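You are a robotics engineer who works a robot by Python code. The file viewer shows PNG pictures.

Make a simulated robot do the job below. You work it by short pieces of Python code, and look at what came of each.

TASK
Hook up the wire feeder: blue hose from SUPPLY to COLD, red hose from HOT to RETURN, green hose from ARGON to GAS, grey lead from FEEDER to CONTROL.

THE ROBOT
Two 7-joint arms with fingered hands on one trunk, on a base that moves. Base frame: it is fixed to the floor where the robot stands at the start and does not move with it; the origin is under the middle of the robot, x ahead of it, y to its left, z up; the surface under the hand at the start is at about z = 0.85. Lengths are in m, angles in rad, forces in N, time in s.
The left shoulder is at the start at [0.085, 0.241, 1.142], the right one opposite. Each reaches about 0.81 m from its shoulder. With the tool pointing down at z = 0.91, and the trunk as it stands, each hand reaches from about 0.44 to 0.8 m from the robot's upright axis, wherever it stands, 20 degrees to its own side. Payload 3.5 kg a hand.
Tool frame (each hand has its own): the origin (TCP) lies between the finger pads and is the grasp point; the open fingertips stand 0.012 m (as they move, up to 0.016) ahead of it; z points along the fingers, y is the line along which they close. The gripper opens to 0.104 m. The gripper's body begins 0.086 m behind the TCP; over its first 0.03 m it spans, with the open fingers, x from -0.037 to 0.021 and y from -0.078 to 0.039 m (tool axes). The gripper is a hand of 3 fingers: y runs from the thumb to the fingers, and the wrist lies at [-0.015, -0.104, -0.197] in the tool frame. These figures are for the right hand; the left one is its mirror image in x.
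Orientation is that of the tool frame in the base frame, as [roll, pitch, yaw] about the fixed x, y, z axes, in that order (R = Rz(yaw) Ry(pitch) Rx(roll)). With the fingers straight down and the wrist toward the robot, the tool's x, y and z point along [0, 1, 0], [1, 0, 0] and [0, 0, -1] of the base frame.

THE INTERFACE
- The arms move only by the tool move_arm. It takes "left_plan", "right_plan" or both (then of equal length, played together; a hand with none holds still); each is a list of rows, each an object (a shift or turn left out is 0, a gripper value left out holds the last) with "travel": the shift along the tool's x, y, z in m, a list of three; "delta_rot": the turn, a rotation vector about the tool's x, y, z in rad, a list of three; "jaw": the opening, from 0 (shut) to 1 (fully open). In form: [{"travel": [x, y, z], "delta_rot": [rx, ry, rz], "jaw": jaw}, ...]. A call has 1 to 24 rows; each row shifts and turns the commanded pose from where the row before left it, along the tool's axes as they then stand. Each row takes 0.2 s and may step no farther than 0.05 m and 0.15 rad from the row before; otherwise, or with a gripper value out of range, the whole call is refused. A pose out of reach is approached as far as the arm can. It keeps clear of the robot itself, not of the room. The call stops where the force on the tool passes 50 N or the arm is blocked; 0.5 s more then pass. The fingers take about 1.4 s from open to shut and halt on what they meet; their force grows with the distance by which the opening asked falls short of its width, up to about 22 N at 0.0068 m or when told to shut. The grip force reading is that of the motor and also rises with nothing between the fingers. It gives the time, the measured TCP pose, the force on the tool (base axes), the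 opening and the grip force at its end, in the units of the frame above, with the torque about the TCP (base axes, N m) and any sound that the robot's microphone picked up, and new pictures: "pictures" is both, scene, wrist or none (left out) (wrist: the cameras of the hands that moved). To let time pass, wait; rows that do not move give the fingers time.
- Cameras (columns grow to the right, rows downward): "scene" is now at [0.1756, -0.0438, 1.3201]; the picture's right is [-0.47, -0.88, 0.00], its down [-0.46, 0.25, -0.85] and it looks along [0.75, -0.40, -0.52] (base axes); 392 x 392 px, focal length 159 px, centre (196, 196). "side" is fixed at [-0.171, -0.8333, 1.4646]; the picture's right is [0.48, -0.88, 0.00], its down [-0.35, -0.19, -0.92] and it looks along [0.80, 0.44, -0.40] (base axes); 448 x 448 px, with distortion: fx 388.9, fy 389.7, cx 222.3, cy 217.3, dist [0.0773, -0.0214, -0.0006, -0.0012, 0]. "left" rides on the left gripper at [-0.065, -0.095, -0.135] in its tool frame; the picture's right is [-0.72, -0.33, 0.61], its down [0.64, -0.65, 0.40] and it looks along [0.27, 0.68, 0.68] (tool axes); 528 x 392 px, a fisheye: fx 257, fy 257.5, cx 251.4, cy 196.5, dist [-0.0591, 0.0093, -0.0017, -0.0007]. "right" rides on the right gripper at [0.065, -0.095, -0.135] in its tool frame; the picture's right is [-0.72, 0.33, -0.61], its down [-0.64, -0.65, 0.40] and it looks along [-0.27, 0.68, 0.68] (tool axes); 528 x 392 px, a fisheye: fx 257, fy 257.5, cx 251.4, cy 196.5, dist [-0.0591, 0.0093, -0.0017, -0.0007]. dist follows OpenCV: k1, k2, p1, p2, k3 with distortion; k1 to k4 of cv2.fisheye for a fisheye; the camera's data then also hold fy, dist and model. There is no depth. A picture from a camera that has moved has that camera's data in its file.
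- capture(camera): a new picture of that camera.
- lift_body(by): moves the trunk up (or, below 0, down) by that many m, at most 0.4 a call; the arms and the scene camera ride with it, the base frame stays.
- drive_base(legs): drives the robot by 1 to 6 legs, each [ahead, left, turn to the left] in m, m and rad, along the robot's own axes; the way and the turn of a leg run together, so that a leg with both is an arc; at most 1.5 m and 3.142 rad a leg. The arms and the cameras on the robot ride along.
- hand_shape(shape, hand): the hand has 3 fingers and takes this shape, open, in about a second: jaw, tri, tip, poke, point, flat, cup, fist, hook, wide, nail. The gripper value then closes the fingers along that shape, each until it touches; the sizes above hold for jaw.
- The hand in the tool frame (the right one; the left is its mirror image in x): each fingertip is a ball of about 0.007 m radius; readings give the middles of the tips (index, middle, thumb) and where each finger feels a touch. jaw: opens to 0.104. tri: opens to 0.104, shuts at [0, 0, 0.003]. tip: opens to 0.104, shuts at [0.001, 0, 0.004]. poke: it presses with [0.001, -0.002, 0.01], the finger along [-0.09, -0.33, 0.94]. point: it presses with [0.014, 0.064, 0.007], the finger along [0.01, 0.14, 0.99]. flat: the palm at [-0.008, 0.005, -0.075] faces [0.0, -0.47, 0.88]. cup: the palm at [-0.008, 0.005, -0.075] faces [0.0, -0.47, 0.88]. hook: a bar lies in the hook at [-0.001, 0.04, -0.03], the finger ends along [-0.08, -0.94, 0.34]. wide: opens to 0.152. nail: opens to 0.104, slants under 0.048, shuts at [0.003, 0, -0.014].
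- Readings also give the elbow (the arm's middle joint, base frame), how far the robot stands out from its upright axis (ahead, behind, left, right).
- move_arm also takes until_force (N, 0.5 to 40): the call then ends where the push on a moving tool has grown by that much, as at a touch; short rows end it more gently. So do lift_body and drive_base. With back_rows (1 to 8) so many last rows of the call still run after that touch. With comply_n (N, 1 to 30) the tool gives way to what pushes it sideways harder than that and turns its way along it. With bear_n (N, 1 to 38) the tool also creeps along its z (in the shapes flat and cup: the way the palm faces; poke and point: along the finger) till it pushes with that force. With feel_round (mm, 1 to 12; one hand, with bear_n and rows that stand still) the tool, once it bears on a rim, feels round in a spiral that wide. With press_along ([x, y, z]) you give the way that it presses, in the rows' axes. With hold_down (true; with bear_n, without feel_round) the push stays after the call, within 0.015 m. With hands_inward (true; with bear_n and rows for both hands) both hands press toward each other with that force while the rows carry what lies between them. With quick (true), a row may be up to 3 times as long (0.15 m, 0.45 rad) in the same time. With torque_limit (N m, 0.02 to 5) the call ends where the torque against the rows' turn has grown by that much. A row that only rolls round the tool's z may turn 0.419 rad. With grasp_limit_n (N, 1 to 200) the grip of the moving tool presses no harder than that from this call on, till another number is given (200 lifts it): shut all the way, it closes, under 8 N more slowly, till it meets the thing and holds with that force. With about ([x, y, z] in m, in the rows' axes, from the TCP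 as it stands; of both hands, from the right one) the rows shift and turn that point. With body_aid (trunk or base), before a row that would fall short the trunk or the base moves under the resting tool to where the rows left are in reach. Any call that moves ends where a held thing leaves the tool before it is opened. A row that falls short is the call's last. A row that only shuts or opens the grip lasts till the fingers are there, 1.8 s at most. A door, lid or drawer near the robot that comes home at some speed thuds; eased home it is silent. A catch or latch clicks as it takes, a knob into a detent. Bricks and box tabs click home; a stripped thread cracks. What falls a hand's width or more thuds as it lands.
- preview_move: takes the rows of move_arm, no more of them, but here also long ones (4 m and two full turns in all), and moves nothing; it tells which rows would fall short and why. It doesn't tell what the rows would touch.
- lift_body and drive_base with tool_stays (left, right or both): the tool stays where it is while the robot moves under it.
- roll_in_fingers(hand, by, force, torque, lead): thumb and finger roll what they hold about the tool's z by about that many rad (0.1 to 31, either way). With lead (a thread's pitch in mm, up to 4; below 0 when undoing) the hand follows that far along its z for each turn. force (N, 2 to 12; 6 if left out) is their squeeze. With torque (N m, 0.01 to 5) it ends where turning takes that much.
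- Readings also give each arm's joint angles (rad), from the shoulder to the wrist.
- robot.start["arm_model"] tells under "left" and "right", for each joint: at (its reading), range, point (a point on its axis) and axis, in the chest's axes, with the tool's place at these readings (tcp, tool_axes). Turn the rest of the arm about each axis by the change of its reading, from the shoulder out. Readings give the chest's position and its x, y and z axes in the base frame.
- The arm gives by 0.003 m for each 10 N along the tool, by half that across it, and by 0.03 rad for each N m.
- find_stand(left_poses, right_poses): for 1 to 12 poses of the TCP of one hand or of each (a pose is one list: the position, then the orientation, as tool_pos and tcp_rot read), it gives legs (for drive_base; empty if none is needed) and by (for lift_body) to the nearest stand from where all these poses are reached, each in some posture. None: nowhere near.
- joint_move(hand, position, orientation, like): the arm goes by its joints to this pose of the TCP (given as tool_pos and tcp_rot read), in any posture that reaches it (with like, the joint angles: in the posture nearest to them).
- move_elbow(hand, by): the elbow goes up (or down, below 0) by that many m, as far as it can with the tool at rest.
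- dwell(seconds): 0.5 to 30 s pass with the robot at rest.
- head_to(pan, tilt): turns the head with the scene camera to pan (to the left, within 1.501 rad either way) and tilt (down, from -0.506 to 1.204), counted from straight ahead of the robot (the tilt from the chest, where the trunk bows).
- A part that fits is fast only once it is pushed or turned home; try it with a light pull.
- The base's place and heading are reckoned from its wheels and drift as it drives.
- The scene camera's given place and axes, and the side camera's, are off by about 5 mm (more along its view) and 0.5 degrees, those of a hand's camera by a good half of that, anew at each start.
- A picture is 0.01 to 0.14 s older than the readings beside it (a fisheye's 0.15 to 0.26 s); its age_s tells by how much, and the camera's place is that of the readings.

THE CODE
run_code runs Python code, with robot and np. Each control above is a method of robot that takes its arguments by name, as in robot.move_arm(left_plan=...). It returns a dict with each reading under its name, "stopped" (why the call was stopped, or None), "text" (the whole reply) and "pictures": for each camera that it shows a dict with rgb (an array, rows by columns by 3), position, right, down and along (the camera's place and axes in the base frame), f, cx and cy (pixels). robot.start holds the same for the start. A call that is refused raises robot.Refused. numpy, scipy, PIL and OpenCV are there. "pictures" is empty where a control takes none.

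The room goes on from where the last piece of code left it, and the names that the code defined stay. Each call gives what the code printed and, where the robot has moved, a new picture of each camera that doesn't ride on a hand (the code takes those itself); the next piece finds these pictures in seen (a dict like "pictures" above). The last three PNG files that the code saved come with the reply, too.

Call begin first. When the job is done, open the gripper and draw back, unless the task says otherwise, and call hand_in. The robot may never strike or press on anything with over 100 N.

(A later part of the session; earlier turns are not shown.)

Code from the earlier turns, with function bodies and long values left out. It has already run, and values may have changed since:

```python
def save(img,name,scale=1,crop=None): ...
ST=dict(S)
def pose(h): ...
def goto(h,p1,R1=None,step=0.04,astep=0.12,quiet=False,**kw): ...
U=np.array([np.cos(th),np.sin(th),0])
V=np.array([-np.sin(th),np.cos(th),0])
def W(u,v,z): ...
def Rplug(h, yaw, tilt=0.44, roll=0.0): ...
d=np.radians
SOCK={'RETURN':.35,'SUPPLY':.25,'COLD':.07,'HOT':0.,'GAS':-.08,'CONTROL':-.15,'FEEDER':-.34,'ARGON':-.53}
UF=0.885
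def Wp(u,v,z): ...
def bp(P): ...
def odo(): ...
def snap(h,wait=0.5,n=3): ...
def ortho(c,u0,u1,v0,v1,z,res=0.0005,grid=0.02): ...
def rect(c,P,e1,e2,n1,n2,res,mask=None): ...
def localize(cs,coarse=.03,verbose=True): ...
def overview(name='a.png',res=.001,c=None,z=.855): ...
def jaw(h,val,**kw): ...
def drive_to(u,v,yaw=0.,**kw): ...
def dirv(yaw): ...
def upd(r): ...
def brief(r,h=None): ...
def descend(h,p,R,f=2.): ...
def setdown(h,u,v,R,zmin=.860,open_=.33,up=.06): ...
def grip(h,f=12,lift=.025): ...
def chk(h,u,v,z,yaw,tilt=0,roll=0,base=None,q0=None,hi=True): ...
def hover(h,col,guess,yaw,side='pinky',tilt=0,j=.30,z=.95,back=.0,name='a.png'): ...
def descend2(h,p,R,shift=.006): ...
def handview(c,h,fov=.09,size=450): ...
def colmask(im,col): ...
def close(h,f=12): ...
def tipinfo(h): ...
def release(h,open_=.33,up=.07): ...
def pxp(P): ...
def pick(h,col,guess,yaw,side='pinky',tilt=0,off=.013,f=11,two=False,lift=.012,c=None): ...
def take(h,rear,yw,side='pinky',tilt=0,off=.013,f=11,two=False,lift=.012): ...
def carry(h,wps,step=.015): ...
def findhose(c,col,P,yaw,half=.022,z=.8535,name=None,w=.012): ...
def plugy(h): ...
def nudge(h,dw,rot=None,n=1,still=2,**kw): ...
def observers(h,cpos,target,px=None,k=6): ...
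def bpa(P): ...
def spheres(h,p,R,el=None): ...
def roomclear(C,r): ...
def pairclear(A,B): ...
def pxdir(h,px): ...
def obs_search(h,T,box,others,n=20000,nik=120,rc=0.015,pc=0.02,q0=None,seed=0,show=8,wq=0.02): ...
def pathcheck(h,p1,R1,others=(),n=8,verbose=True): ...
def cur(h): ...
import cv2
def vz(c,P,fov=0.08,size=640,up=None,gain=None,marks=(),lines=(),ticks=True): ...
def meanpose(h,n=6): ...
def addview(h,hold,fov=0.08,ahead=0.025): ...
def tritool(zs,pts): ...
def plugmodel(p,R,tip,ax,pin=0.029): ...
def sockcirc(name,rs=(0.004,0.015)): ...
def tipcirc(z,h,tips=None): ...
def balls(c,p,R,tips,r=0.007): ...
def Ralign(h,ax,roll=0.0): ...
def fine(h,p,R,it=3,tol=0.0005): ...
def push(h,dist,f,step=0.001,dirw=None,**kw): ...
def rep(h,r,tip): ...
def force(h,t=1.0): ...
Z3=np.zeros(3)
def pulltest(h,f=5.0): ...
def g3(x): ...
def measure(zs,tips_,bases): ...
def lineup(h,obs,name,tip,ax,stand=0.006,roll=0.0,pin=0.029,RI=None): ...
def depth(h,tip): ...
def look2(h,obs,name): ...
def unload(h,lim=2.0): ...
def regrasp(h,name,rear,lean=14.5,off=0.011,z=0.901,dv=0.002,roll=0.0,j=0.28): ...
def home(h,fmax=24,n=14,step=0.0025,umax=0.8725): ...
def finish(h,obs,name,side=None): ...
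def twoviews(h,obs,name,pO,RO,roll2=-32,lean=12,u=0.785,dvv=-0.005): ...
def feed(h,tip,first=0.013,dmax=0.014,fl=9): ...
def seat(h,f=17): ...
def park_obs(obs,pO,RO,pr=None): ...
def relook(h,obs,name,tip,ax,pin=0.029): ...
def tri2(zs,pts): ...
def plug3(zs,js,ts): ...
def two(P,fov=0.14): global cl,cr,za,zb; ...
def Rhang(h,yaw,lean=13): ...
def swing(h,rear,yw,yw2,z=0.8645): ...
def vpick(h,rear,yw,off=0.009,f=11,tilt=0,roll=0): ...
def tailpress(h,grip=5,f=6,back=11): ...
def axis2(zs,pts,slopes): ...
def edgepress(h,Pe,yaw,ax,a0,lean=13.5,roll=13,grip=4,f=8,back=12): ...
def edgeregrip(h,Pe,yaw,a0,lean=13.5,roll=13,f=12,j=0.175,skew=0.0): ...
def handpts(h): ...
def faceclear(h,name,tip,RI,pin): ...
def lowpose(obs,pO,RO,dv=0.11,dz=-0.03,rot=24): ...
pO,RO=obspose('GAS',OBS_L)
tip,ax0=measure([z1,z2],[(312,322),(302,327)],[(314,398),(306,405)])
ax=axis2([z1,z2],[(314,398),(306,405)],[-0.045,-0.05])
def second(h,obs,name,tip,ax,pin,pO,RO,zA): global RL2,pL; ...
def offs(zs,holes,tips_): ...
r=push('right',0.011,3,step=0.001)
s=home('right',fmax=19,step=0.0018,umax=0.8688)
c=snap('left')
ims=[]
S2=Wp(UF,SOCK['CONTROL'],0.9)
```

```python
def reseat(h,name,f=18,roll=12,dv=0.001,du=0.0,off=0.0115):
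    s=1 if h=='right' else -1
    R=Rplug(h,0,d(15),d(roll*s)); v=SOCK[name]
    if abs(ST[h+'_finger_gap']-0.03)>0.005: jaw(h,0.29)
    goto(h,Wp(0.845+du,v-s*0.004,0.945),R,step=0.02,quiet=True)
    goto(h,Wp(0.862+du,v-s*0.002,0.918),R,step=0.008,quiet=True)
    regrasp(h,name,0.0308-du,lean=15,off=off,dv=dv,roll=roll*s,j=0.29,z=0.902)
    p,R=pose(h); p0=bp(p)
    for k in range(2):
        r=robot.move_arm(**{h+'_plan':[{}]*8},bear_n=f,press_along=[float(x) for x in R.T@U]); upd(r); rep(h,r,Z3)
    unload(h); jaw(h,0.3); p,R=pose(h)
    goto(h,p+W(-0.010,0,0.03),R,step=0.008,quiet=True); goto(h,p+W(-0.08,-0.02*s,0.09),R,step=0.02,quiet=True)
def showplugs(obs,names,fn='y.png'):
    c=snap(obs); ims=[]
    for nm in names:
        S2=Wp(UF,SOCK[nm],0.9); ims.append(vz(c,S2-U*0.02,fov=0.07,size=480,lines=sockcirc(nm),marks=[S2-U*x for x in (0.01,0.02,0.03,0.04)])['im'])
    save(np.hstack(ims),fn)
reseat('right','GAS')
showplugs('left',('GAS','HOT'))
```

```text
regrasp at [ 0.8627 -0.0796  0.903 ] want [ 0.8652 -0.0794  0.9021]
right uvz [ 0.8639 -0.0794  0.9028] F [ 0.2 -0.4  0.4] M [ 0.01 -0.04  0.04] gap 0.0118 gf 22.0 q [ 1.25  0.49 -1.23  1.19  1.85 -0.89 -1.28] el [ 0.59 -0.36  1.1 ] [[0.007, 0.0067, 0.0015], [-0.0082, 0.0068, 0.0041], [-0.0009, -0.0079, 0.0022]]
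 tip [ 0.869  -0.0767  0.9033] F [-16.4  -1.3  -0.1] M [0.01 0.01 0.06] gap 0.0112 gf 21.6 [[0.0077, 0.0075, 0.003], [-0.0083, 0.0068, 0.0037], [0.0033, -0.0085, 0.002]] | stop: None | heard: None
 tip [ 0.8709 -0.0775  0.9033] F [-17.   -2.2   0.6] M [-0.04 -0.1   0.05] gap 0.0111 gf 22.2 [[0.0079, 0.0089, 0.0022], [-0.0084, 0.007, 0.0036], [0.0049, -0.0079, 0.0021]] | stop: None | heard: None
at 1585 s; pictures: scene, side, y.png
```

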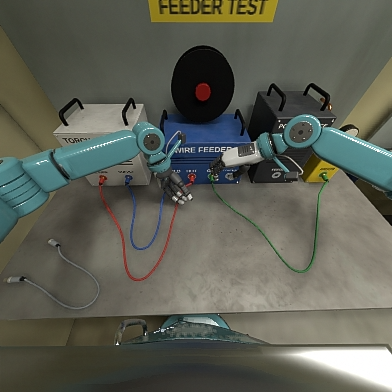

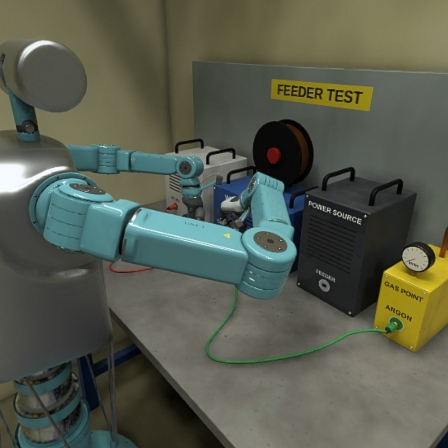

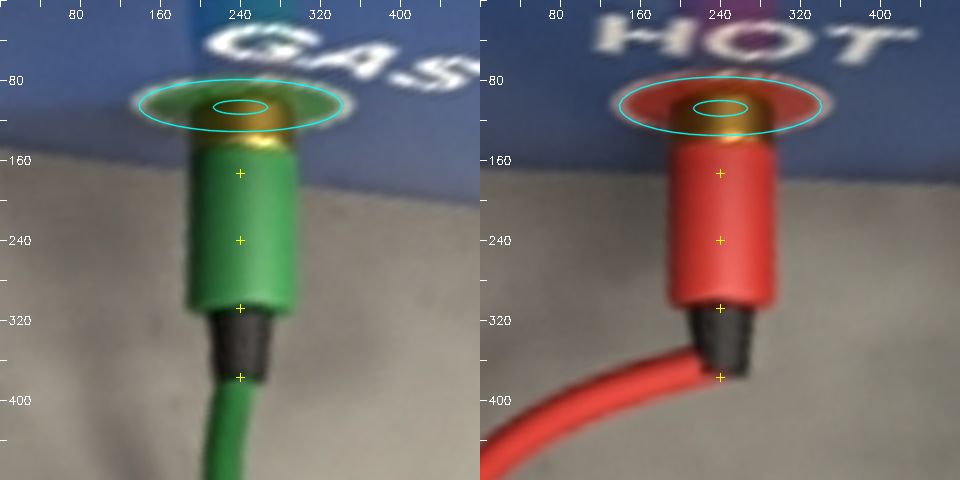

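```python
goto('left',pO+W(-0.04,0.03,0.09),RO,quiet=True)
goto('left',Wp(0.72,0.22,1.03),Rplug('left',d(70),d(5),0))
goto('right',Wp(0.74,-0.25,1.05),Rplug('right',d(-50),d(5),0))
drive_to(0.10,0.16)
cl=snap('left'); cr=snap('right'); localize([cl,cr]); print(odo(),ST['stands out'])
pl=Wp(0.56,0.52,0.93); Rl=Rplug('left',d(90),0,0)
w=pathcheck('left',pl,Rl,[cur('right')],n=3)
goto('left',pl,Rl)
cl=snap('left'); save(cl['rgb'],'l.png',2)
save(np.hstack([vz(cl,Wp(0.535,0.49,0.857),fov=0.07,size=560,up=V)['im'],vz(cl,Wp(0.64,0.445,0.857),fov=0.07,size=560,up=dirv(60))['im']]),'z.png')
save(ortho(cl,0.43,0.70,0.22,0.57,0.857,res=0.0005),'a.png')
```

```text
left uvz [0.7195 0.2185 1.028 ] F [0.4 0.1 0.5] M [-0.03  0.04  0.  ] gap 0.0313 gf 0.1 q [ 1.57  1.15 -1.36  2.35  1.05 -1.32  0.89] el [0.5  0.51 1.2 ] 
right uvz [ 0.7409 -0.2512  1.0485] F [0.6 0.1 0.9] M [ 0.03 -0.01  0.  ] gap 0.0297 gf 0.0 q [ 1.54  1.2  -1.25  2.1   1.42 -1.12  0.18] el [ 0.46 -0.51  1.19] 
left uvz [0.5423 0.3716 1.0276] F [-0.3 -0.2 -0.2] M [-0.    0.01  0.  ] gap 0.0313 gf 0.0 q [ 1.61  1.15 -1.4   2.35  1.06 -1.31  0.9 ] el [0.32 0.66 1.2 ] 
right uvz [ 0.5644 -0.098   1.0494] F [ 0.2 -0.9 -0.7] M [0.01 0.   0.  ] gap 0.0297 gf 0.1 q [ 1.54  1.2  -1.25  2.1   1.42 -1.12  0.18] el [ 0.29 -0.36  1.19] 
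base [ 0.0957  0.1577 -0.0233]
loc n 7 shift [ 0.0036 -0.0036] dyaw -0.0062 med px 0.28 sd [0.0008 0.0005 0.0029]
loc n 17 shift [-0.0001 -0.    ] dyaw 0.0006 med px 0.27 sd [0.0005 0.0004 0.002 ]
[ 0.0918  0.1573 -0.0177] [0.526, 0.24, 0.566, 0.581]
0.33 [0.545 0.422 0.995] e 0.000 m 0.21 rc 0.128 pc 0.403 [ 1.53  1.28 -1.44  2.31  0.98 -1.18  0.89] [0.28 0.67 1.19]
0.67 [0.553 0.471 0.962] e 0.000 m 0.29 rc 0.096 pc 0.440 [ 1.45  1.38 -1.49  2.23  0.93 -1.05  0.9 ] [0.25 0.68 1.19]
1.00 [0.56 0.52 0.93] e 0.000 m 0.40 rc 0.063 pc 0.480 [ 1.39  1.44 -1.53  2.11  0.89 -0.91  0.92] [0.23 0.69 1.19]
left uvz [0.557  0.5178 0.9314] F [0.1 0.4 0. ] M [-0.04  0.01  0.02] gap 0.0313 gf 0.0 q [ 1.34  1.44 -1.47  2.13  0.89 -0.93  0.92] el [0.23 0.69 1.19]
at 1597 s; pictures: scene, side, l.png, z.png, a.png
```

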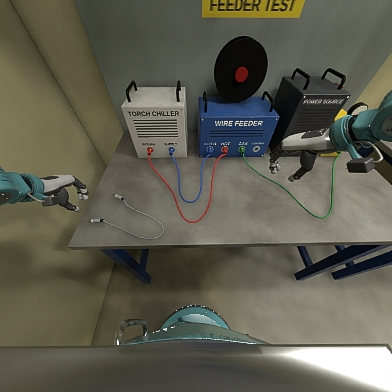

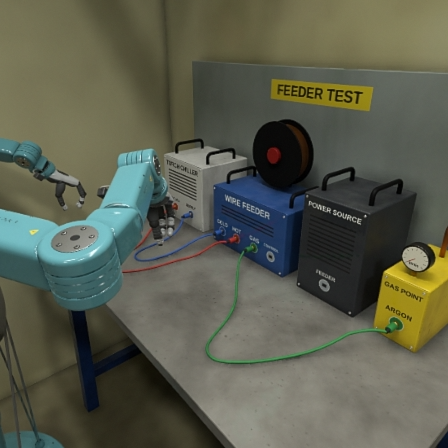

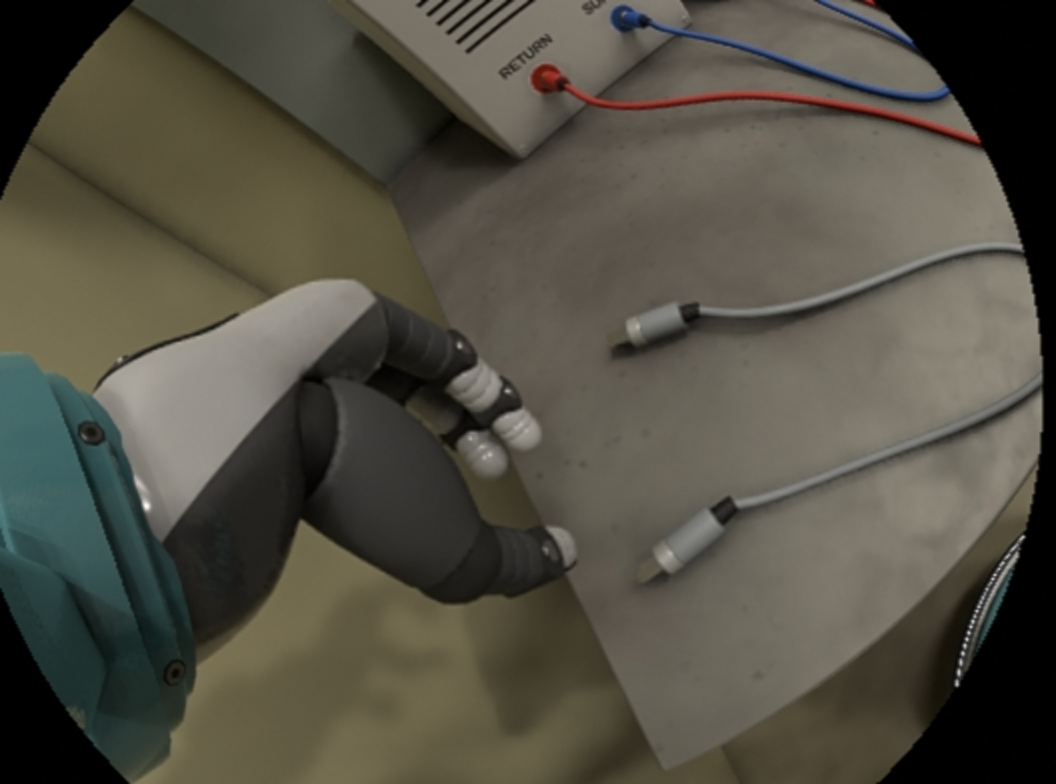

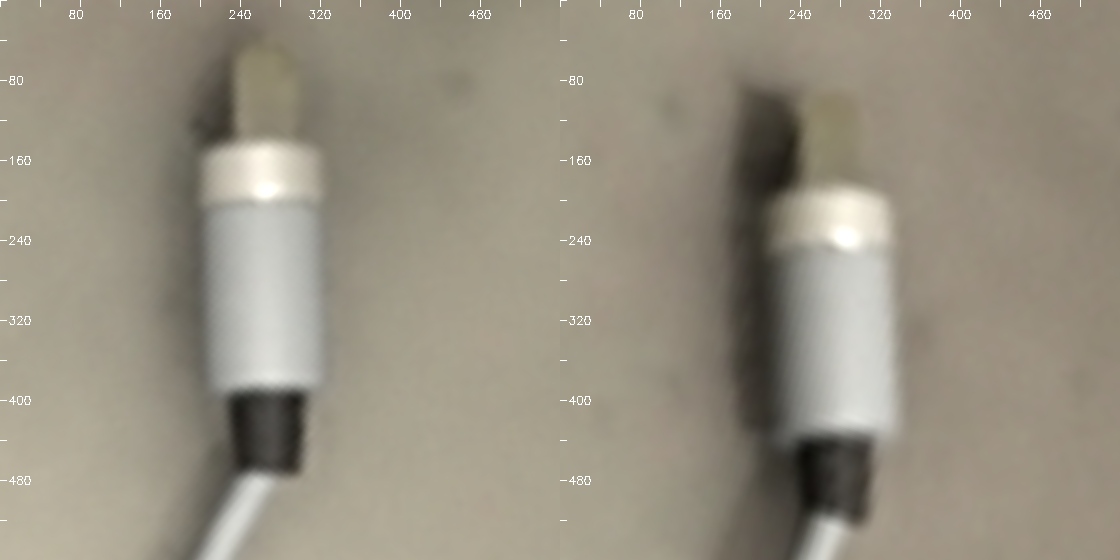

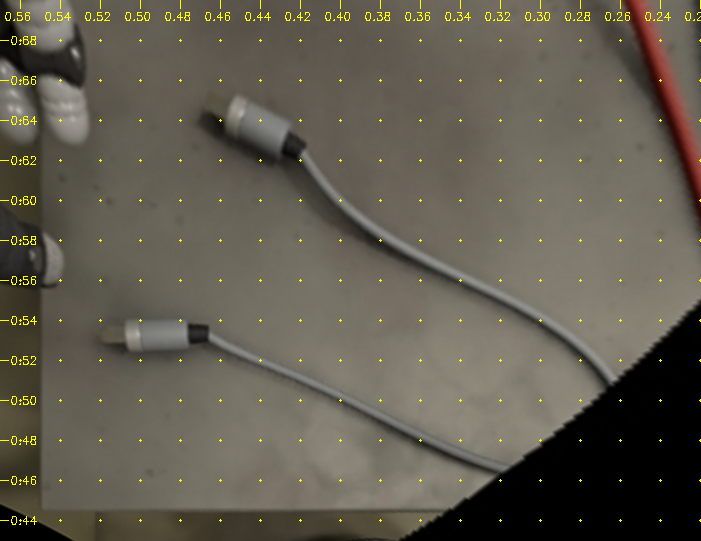

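```python
print(odo()); brief(None)
c=overview('a.png')
cl=snap('left'); save(cl['rgb'],'b.png',2)
save(ortho(cl,0.42,0.72,0.36,0.58,0.8575,0.00035),'c.png')
```

```text
[ 0.0918  0.1573 -0.0177]
left uvz [0.557  0.5177 0.9315] F [0.  0.3 0.1] M [-0.02  0.02  0.01] gap 0.0313 gf 0.0 q [ 1.34  1.44 -1.47  2.13  0.89 -0.93  0.92] el [0.23 0.69 1.19] 
right uvz [ 0.5623 -0.0961  1.0491] F [ 0.2  0.  -0.3] M [ 0.02 -0.01 -0.02] gap 0.0297 gf 0.0 q [ 1.54  1.2  -1.25  2.1   1.42 -1.12  0.18] el [ 0.29 -0.36  1.19]
at 1597 s; pictures: scene, side, a.png, b.png, c.png
```

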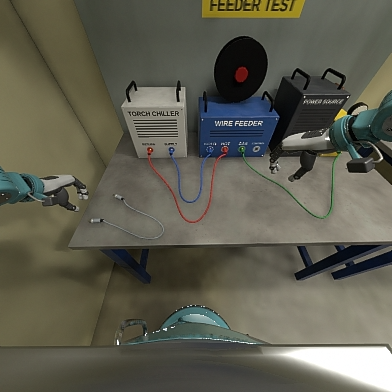

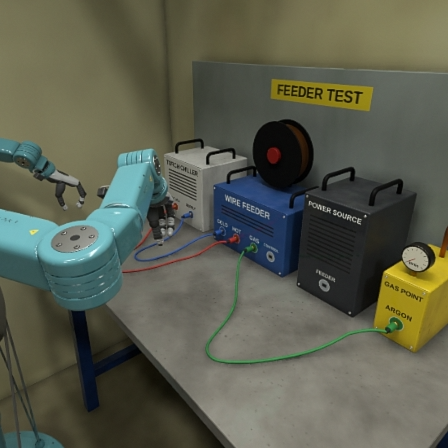

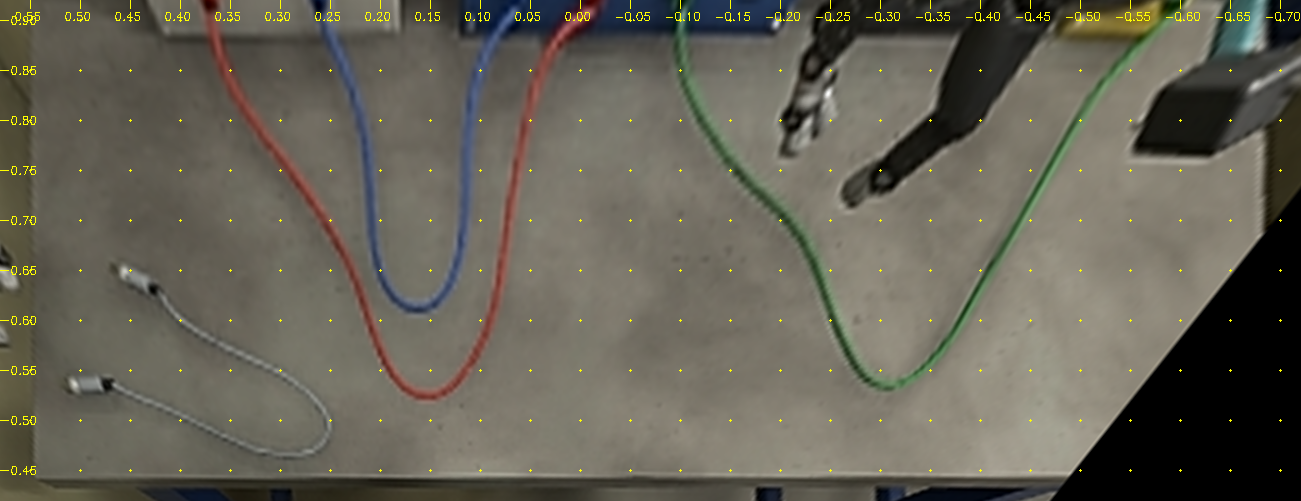

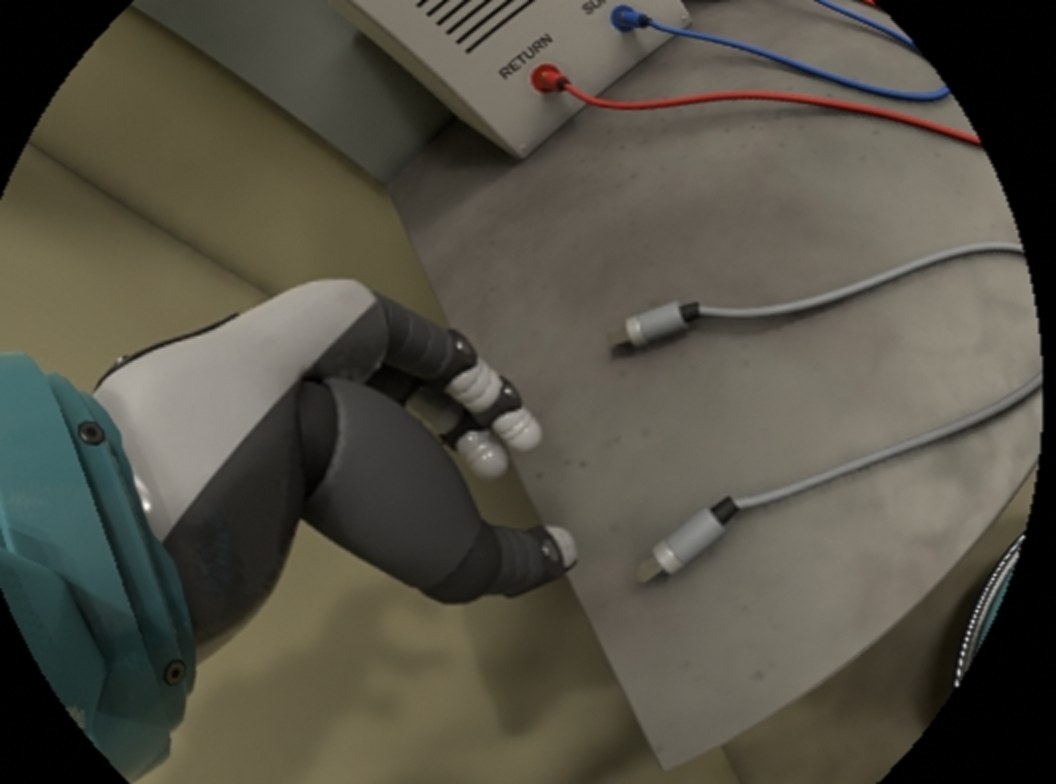

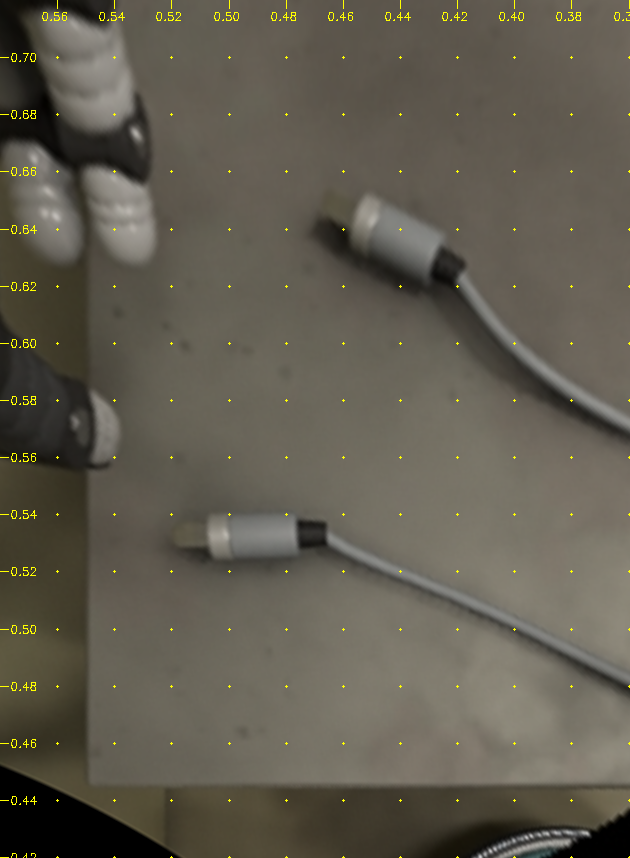

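```python
goto('left',Wp(0.60,0.52,0.895),Rplug('left',d(90),0,0),step=0.02)
c1=snap('left',n=6)
a=vz(c1,Wp(0.533,0.50,0.8575),fov=0.07,size=560,up=U); b=vz(c1,Wp(0.643,0.449,0.8575),fov=0.07,size=560,up=U)
save(np.hstack([a['im'],b['im']]),'z.png'); print(bp(np.array(c1['position'])))
for yw in (58,30,10,0,-20):
    chk('right',0.635,0.44,0.862,yw,0,0,base=(0.10,0.42))
for yw in (58,30,0,-20,-35):
    chk('left',0.60,0.36,0.862,yw,0,0,base=(0.09,0.157))
```

```text
left uvz [0.6036 0.5193 0.8939] F [-0.1  1.  -0.2] M [ 0.02 -0.01 -0.02] gap 0.0313 gf 0.1 q [ 1.34  1.29 -1.54  1.91  0.85 -0.84  0.92] el [0.27 0.68 1.17] 
[0.5077 0.4567 1.0298]
right (0.635, 0.44, 0.862, 58) base (0.1, 0.42) q [ 1.19 -0.27 -0.76  0.2   1.1  -1.56 -2.23] err 0.052 0.128 marg 0.13 el [0.41 0.28 1.18]
right (0.635, 0.44, 0.862, 30) base (0.1, 0.42) q [ 1.17 -0.23 -0.67  0.2   1.15 -1.37 -1.88] err 0.027 0.064 marg 0.17 el [0.42 0.27 1.18]
right (0.635, 0.44, 0.862, 10) base (0.1, 0.42) q [ 1.14 -0.21 -0.64  0.21  1.16 -1.21 -1.62] err 0.005 0.012 marg 0.18 el [0.41 0.26 1.17]
right (0.635, 0.44, 0.862, 0) base (0.1, 0.42) q [ 1.01 -0.09 -0.77  0.56  1.19 -1.16 -1.29] err 0.000 0.000 marg 0.31 el [0.4  0.23 1.13]
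right (0.635, 0.44, 0.862, -20) base (0.1, 0.42) q [ 0.9   0.06 -0.91  0.95  1.05 -0.99 -0.7 ] err 0.000 0.000 marg 0.46 el [0.38 0.18 1.1 ]
left (0.6, 0.36, 0.862, 58) base (0.09, 0.157) q [ 0.55  0.64 -0.72  1.6   0.77 -0.95  0.02] err 0.000 0.000 marg 0.91 el [0.27 0.56 1.07]
left (0.6, 0.36, 0.862, 30) base (0.09, 0.157) q [ 0.66  0.61 -0.71  1.38  1.23 -1.04 -0.74] err 0.000 0.000 marg 0.97 el [0.3  0.55 1.09]
left (0.6, 0.36, 0.862, 0) base (0.09, 0.157) q [ 0.81  0.46 -0.67  1.03  1.38 -1.37 -1.4 ] err 0.000 0.000 marg 0.64 el [0.34 0.51 1.1 ]
left (0.6, 0.36, 0.862, -20) base (0.09, 0.157) q [ 0.96  0.33 -0.69  0.72  1.35 -1.57 -1.81] err 0.000 0.000 marg 0.44 el [0.38 0.48 1.12]
left (0.6, 0.36, 0.862, -35) base (0.09, 0.157) q [ 1.11  0.17 -0.68  0.33  1.22 -1.66 -2.19] err 0.001 0.002 marg 0.30 el [0.41 0.43 1.16]
at 1599 s; pictures: scene, side, z.png
```

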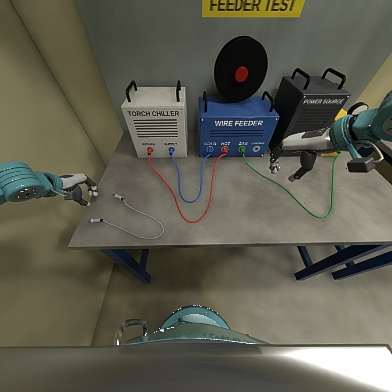

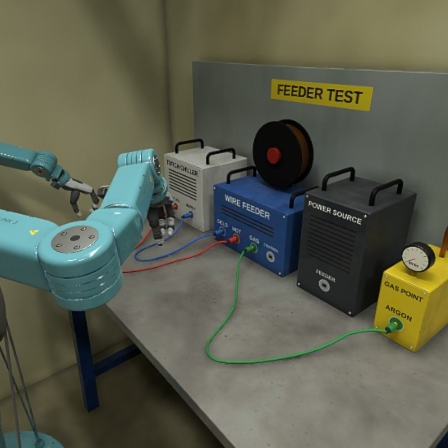

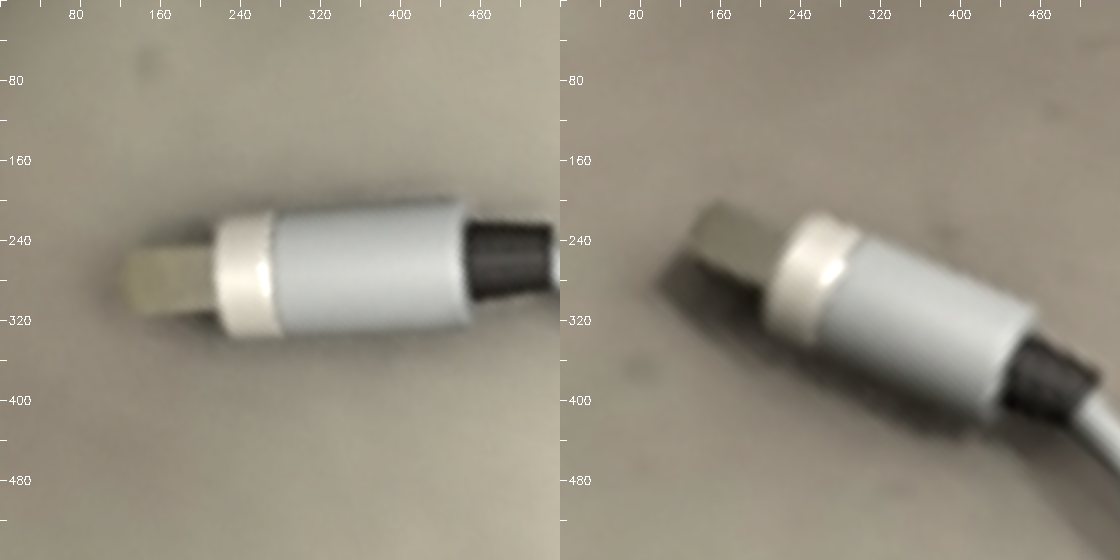

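```python
def greypose(c,nose,rear,fov=None):
    pass
def gyview(c,guess,yaw,name='z.png',z=0.8575,half=0.045):
    # plan view with the plug axis pointing up; 0.125 mm/px, centre = guess (plug rear) + 15 mm ahead
    P0=Wp(guess[0],guess[1],z)+dirv(yaw)*0.015; res=0.000125; n2=int(2*half/res)+1; n1=481
    im,ok=rect(c,P0,-dirv(yaw+90),-dirv(yaw),n1,n2,res); im=np.clip(im.astype(float)*min(2.5,215/np.percentile(im,99)),0,255).astype(np.uint8).copy()
    for t in range(0,n2,40):
        cv2.line(im,(0,t),(6,t),(255,255,255),1)
        if t%80==0 and t: cv2.putText(im,str(t),(8,t+4),0,0.38,(255,255,255),1)
    for t in range(0,n1,40):
        cv2.line(im,(t,0),(t,6),(255,255,255),1)
        if t%80==0 and t: cv2.putText(im,str(t),(t-12,18),0,0.38,(255,255,255),1)
    for s in (-0.015,0.015):
        cv2.drawMarker(im,(240,int((n2-1)/2-s/res)),(255,255,0),cv2.MARKER_CROSS,9,1)
    def top(x,y): return bp(P0-dirv(yaw+90)*(x-240)*res-dirv(yaw)*(y-(n2-1)/2)*res)
    if name: save(im,name)
    return im,top
goto('left',Wp(0.60,0.52,0.93),step=0.02,quiet=True)
c,_=hover('left','grey',(0.645,0.455),60,z=0.90,back=0.0)
im,top=gyview(c,(0.630,0.428),60)
```

```text
left uvz [0.6561 0.4755 0.9007] F [ 0.7 -0.4  0.5] M [ 0.01  0.   -0.03] gap 0.0313 gf 0.1 q [ 1.41  1.09 -1.54  1.57  1.47 -0.71 -0.04] el [0.32 0.64 1.16]
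at 1602 s; pictures: scene, side, z.png
```

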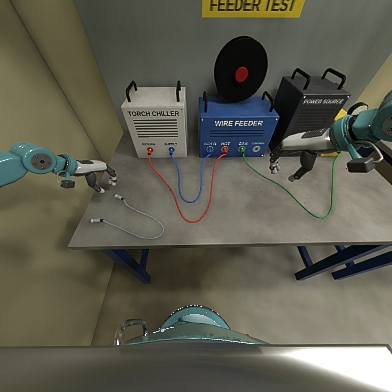

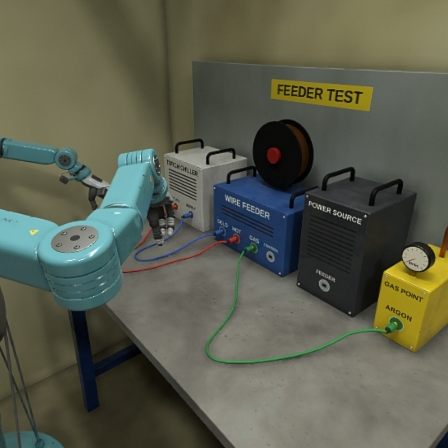

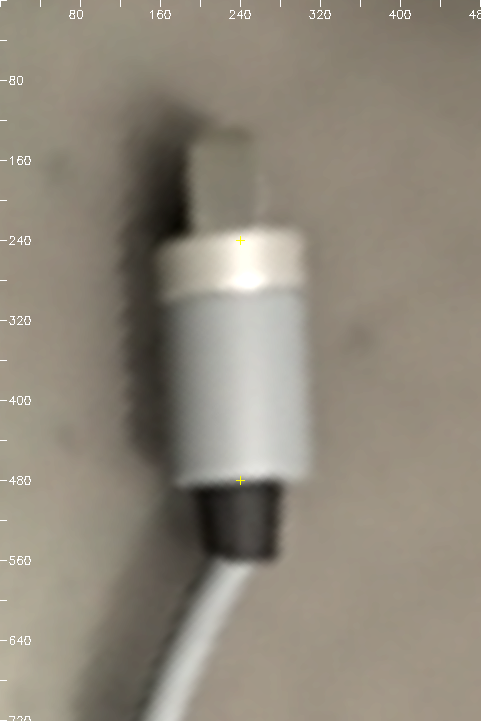

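```python
rear=top(242,482)[:2]; print(rear)
vpick('left',rear,62.5,off=0.012,f=12)
c=snap('left'); p,R=c['ttool']
save(vz(c,p+R@np.array([0.005,0,0.005]),fov=0.08,size=560)['im'],'z.png')
for b,yw in (((0.09,0.0),0),((0.09,0.0),-10),((0.09,-0.1),-10),((0.09,-0.1),-25)):
    chk('left',0.57,0.0,0.862,yw,0,0,base=b)
for b,yw in (((0.09,0.0),0),((0.09,0.0),-10),((0.09,0.2),0),((0.09,0.2),10)):
    chk('right',0.57,0.0,0.862,yw,0,0,base=b)
chk('right',0.452,0.0,0.862,-90,13,13,base=(0.06,0.2));chk('right',0.452,0.0,0.862,-90,13,13,base=(0.02,0.2))
chk('left',0.452,0.45,0.862,90,13,-13,base=(0.06,0.2));chk('left',0.452,0.45,0.862,90,13,-13,base=(0.02,0.2))
```

```text
[0.6301 0.4277]
left uvz [0.6371 0.437  0.8622] F [-0.5  0.5  0.1] M [-0.01  0.01  0.  ] gap 0.0315 gf 0.1 q [ 1.32  1.06 -1.56  1.69  1.14 -0.66  0.32] el [0.33 0.64 1.14] [None, None, [-0.0038, -0.0263, 0.0115]]
STOPPED stopped in row 9 (left hand): the force on the tool changed by as much as was asked; the commanded pose now li
want [0.6365 0.4378 0.8615]
left uvz [0.6354 0.4354 0.8629] F [-1.1  0.5  2.3] M [0.01 0.01 0.02] gap 0.0098 gf 12.1 q [ 1.32  1.06 -1.56  1.69  1.16 -0.65  0.31] el [0.32 0.64 1.14] [[-0.0076, 0.0061, 0.0036], [0.008, 0.0061, 0.0038], [0.0005, -0.0108, 0.0043]]
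left uvz [0.6359 0.4361 0.8739] F [-0.8  0.1 -0.2] M [-0.01 -0.01  0.03] gap 0.0099 gf 12.1 q [ 1.34  1.07 -1.55  1.7   1.18 -0.68  0.3 ] el [0.32 0.64 1.15] [[-0.0076, 0.0062, 0.0042], [0.0075, 0.006, 0.0046], [0.0001, -0.0094, 0.0026]]
  tips [[-0.0081, 0.0109, 0.0038], [0.0076, 0.0101, 0.0045], [0.0001, -0.0143, 0.0032]]
left (0.57, 0.0, 0.862, 0) base (0.09, 0.0) q [ 0.83  0.17 -0.91  1.13  1.19 -1.18 -0.99] err 0.000 0.000 marg 0.57 el [0.36 0.27 1.08]
left (0.57, 0.0, 0.862, -10) base (0.09, 0.0) q [ 0.88  0.1  -0.88  1.    1.25 -1.27 -1.22] err 0.000 0.000 marg 0.51 el [0.37 0.25 1.09]
left (0.57, 0.0, 0.862, -10) base (0.09, -0.1) q [ 0.82  0.33 -0.8   1.14  1.33 -1.36 -1.32] err 0.000 0.000 marg 0.65 el [0.35 0.22 1.09]
left (0.57, 0.0, 0.862, -25) base (0.09, -0.1) q [ 0.9   0.24 -0.81  0.94  1.34 -1.51 -1.6 ] err 0.000 0.000 marg 0.50 el [0.37 0.19 1.1 ]
right (0.57, 0.0, 0.862, 0) base (0.09, 0.0) q [ 0.83  0.17 -0.91  1.13  1.19 -1.18 -0.99] err 0.000 0.000 marg 0.57 el [ 0.36 -0.27  1.08]
right (0.57, 0.0, 0.862, -10) base (0.09, 0.0) q [ 0.8   0.22 -0.94  1.25  1.11 -1.09 -0.75] err 0.000 0.000 marg 0.62 el [ 0.35 -0.28  1.08]
right (0.57, 0.0, 0.862, 0) base (0.09, 0.2) q [ 0.72  0.54 -0.69  1.24  1.4  -1.34 -1.3 ] err 0.000 0.000 marg 0.67 el [ 0.32 -0.18  1.09]
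right (0.57, 0.0, 0.862, 10) base (0.09, 0.2) q [ 0.78  0.49 -0.7   1.12  1.41 -1.45 -1.49] err 0.000 0.000 marg 0.56 el [ 0.33 -0.17  1.09]
right (0.452, 0.0, 0.862, -90) base (0.06, 0.2) q [ 0.12  0.61 -0.85  2.12 -0.42 -1.35  0.98] err 0.000 0.000 marg 0.39 el [ 0.14 -0.2   1.03]
right (0.452, 0.0, 0.862, -90) base (0.02, 0.2) q [ 0.21  0.56 -0.82  2.01 -0.35 -1.31  0.94] err 0.000 0.000 marg 0.50 el [ 0.12 -0.18  1.03]
left (0.452, 0.45, 0.862, 90) base (0.06, 0.2) q [-0.02  0.68 -0.65  2.15 -0.36 -1.21  0.92] err 0.000 0.000 marg 0.36 el [0.11 0.62 1.04]
left (0.452, 0.45, 0.862, 90) base (0.02, 0.2) q [ 0.09  0.64 -0.64  2.04 -0.28 -1.19  0.86] err 0.000 0.000 marg 0.47 el [0.1  0.61 1.04]
at 1612 s; pictures: scene, side, z.png
```

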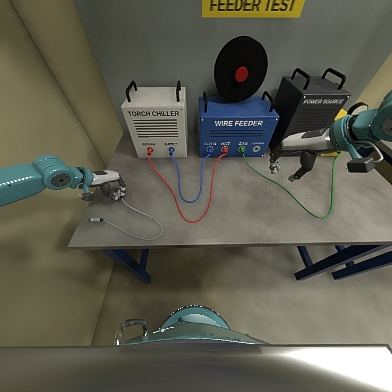

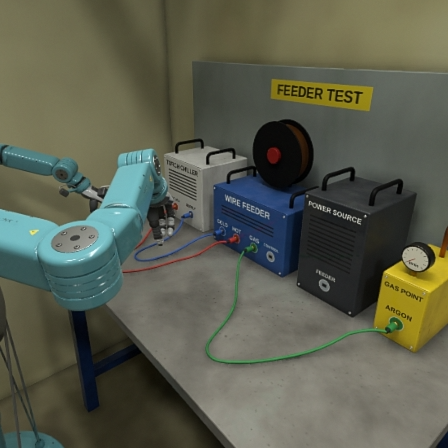

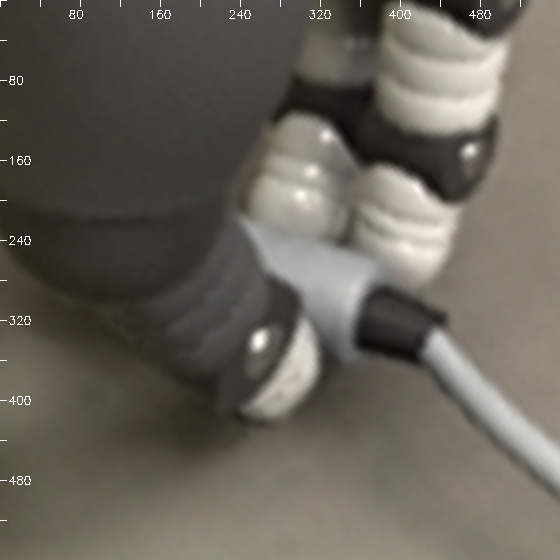

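```python
goto('right',Wp(0.53,-0.20,1.05),Rplug('right',d(-40),d(10),0),quiet=True)
carry('left',[(0.625,0.40,0.895,55),(0.60,0.30,0.905,35),(0.59,0.22,0.91,15)])
c=overview('a.png')
```

```text
left uvz [0.6265 0.4008 0.8942] F [-0.1 -0.1  0. ] M [0.01 0.02 0.05] gap 0.0099 gf 12.7 q [ 1.38  1.04 -1.54  1.77  1.23 -0.73  0.21] el [0.33 0.64 1.15] [[-0.0084, 0.0058, 0.0033], [0.0078, 0.0067, 0.0037], [-0.0002, -0.0084, 0.0025]]
left uvz [0.5967 0.3011 0.9039] F [ 0.3 -0.3  0. ] M [-0.02  0.05  0.  ] gap 0.0099 gf 12.2 q [ 1.41  0.87 -1.55  1.81  1.35 -0.77  0.  ] el [0.37 0.61 1.15] [[-0.0084, 0.006, 0.0039], [0.0089, 0.0058, 0.0039], [-0.0002, -0.0104, 0.0028]]
left uvz [0.5909 0.2199 0.9085] F [-0.3 -1.1 -0.2] M [-0.01  0.02  0.  ] gap 0.0099 gf 11.7 q [ 1.44  0.64 -1.54  1.66  1.57 -0.85 -0.36] el [0.41 0.55 1.14] [[-0.0086, 0.0063, 0.0044], [0.0094, 0.0056, 0.0043], [-0.0004, -0.0098, 0.0033]]
at 1619 s; pictures: scene, side, a.png
```

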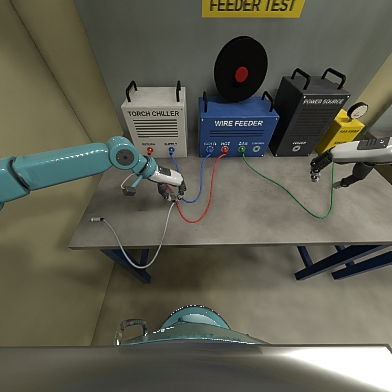

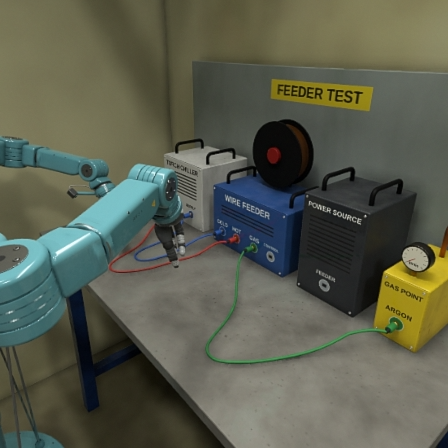

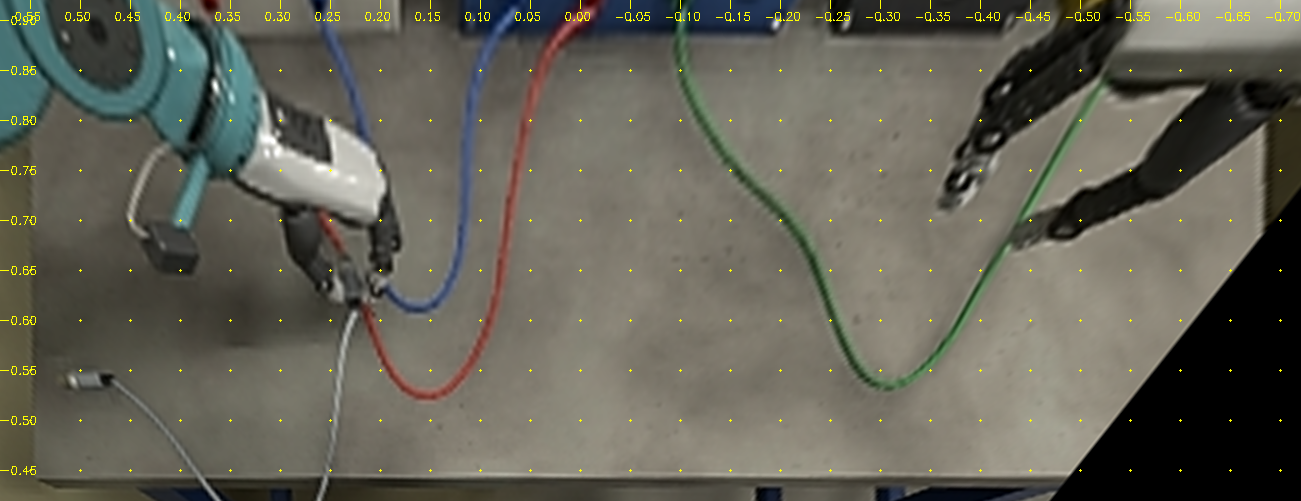

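```python
drive_to(0.09,0.02)
carry('left',[(0.585,0.03,0.90,0)])
c=overview('a.png')
```

```text
left uvz [0.5901 0.0802 0.9098] F [-0.   1.1  0.3] M [-0.02  0.   -0.02] gap 0.0099 gf 11.8 q [ 1.44  0.64 -1.54  1.66  1.57 -0.85 -0.36] el [0.42 0.41 1.14] [[-0.009, 0.0057, 0.0043], [0.0089, 0.0057, 0.0034], [0.0001, -0.01, 0.0032]]
right uvz [ 0.5326 -0.3381  1.0478] F [ 0.2 -0.7 -0.1] M [-0.01 -0.03  0.03] gap 0.0297 gf 0.1 q [ 1.46  1.5  -1.2   2.06  1.69 -1.04 -0.39] el [ 0.2  -0.53  1.21] 
base [ 0.096   0.0138 -0.0117]
left uvz [0.5857 0.029  0.8991] F [-0.1 -0.7  0.1] M [-0.01 -0.   -0.01] gap 0.0099 gf 11.5 q [ 1.4   0.45 -1.5   1.47  1.71 -0.95 -0.68] el [0.43 0.36 1.13] [[-0.0091, 0.0059, 0.0037], [0.0089, 0.0061, 0.0028], [0.0003, -0.0097, 0.0031]]
at 1622 s; pictures: scene, side, a.png
```

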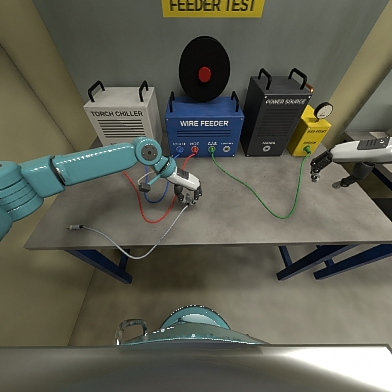

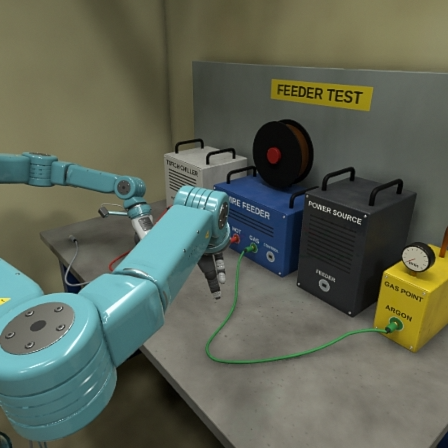

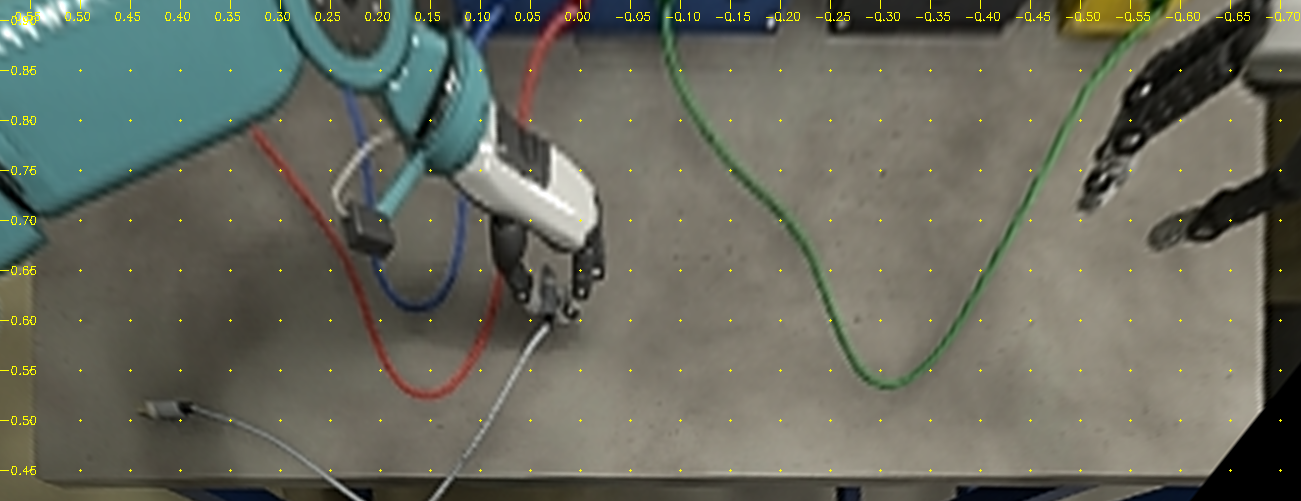

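```python
carry('left',[(0.635,0.015,0.905,-5)],step=0.008)
c=overview('a.png')
save(ortho(c,0.36,0.72,-0.1,0.55,0.853,0.0006,0.05),'b.png')
```

```text
left uvz [0.6335 0.0157 0.9052] F [0.6 0.  0. ] M [ 0.01 -0.02  0.01] gap 0.0098 gf 11.6 q [ 1.41  0.26 -1.43  1.09  1.82 -1.1  -0.98] el [0.45 0.3  1.13] [[-0.0091, 0.0054, 0.0027], [0.009, 0.0055, 0.0034], [0.0005, -0.0105, 0.0033]]
at 1624 s; pictures: scene, side, a.png, b.png
```

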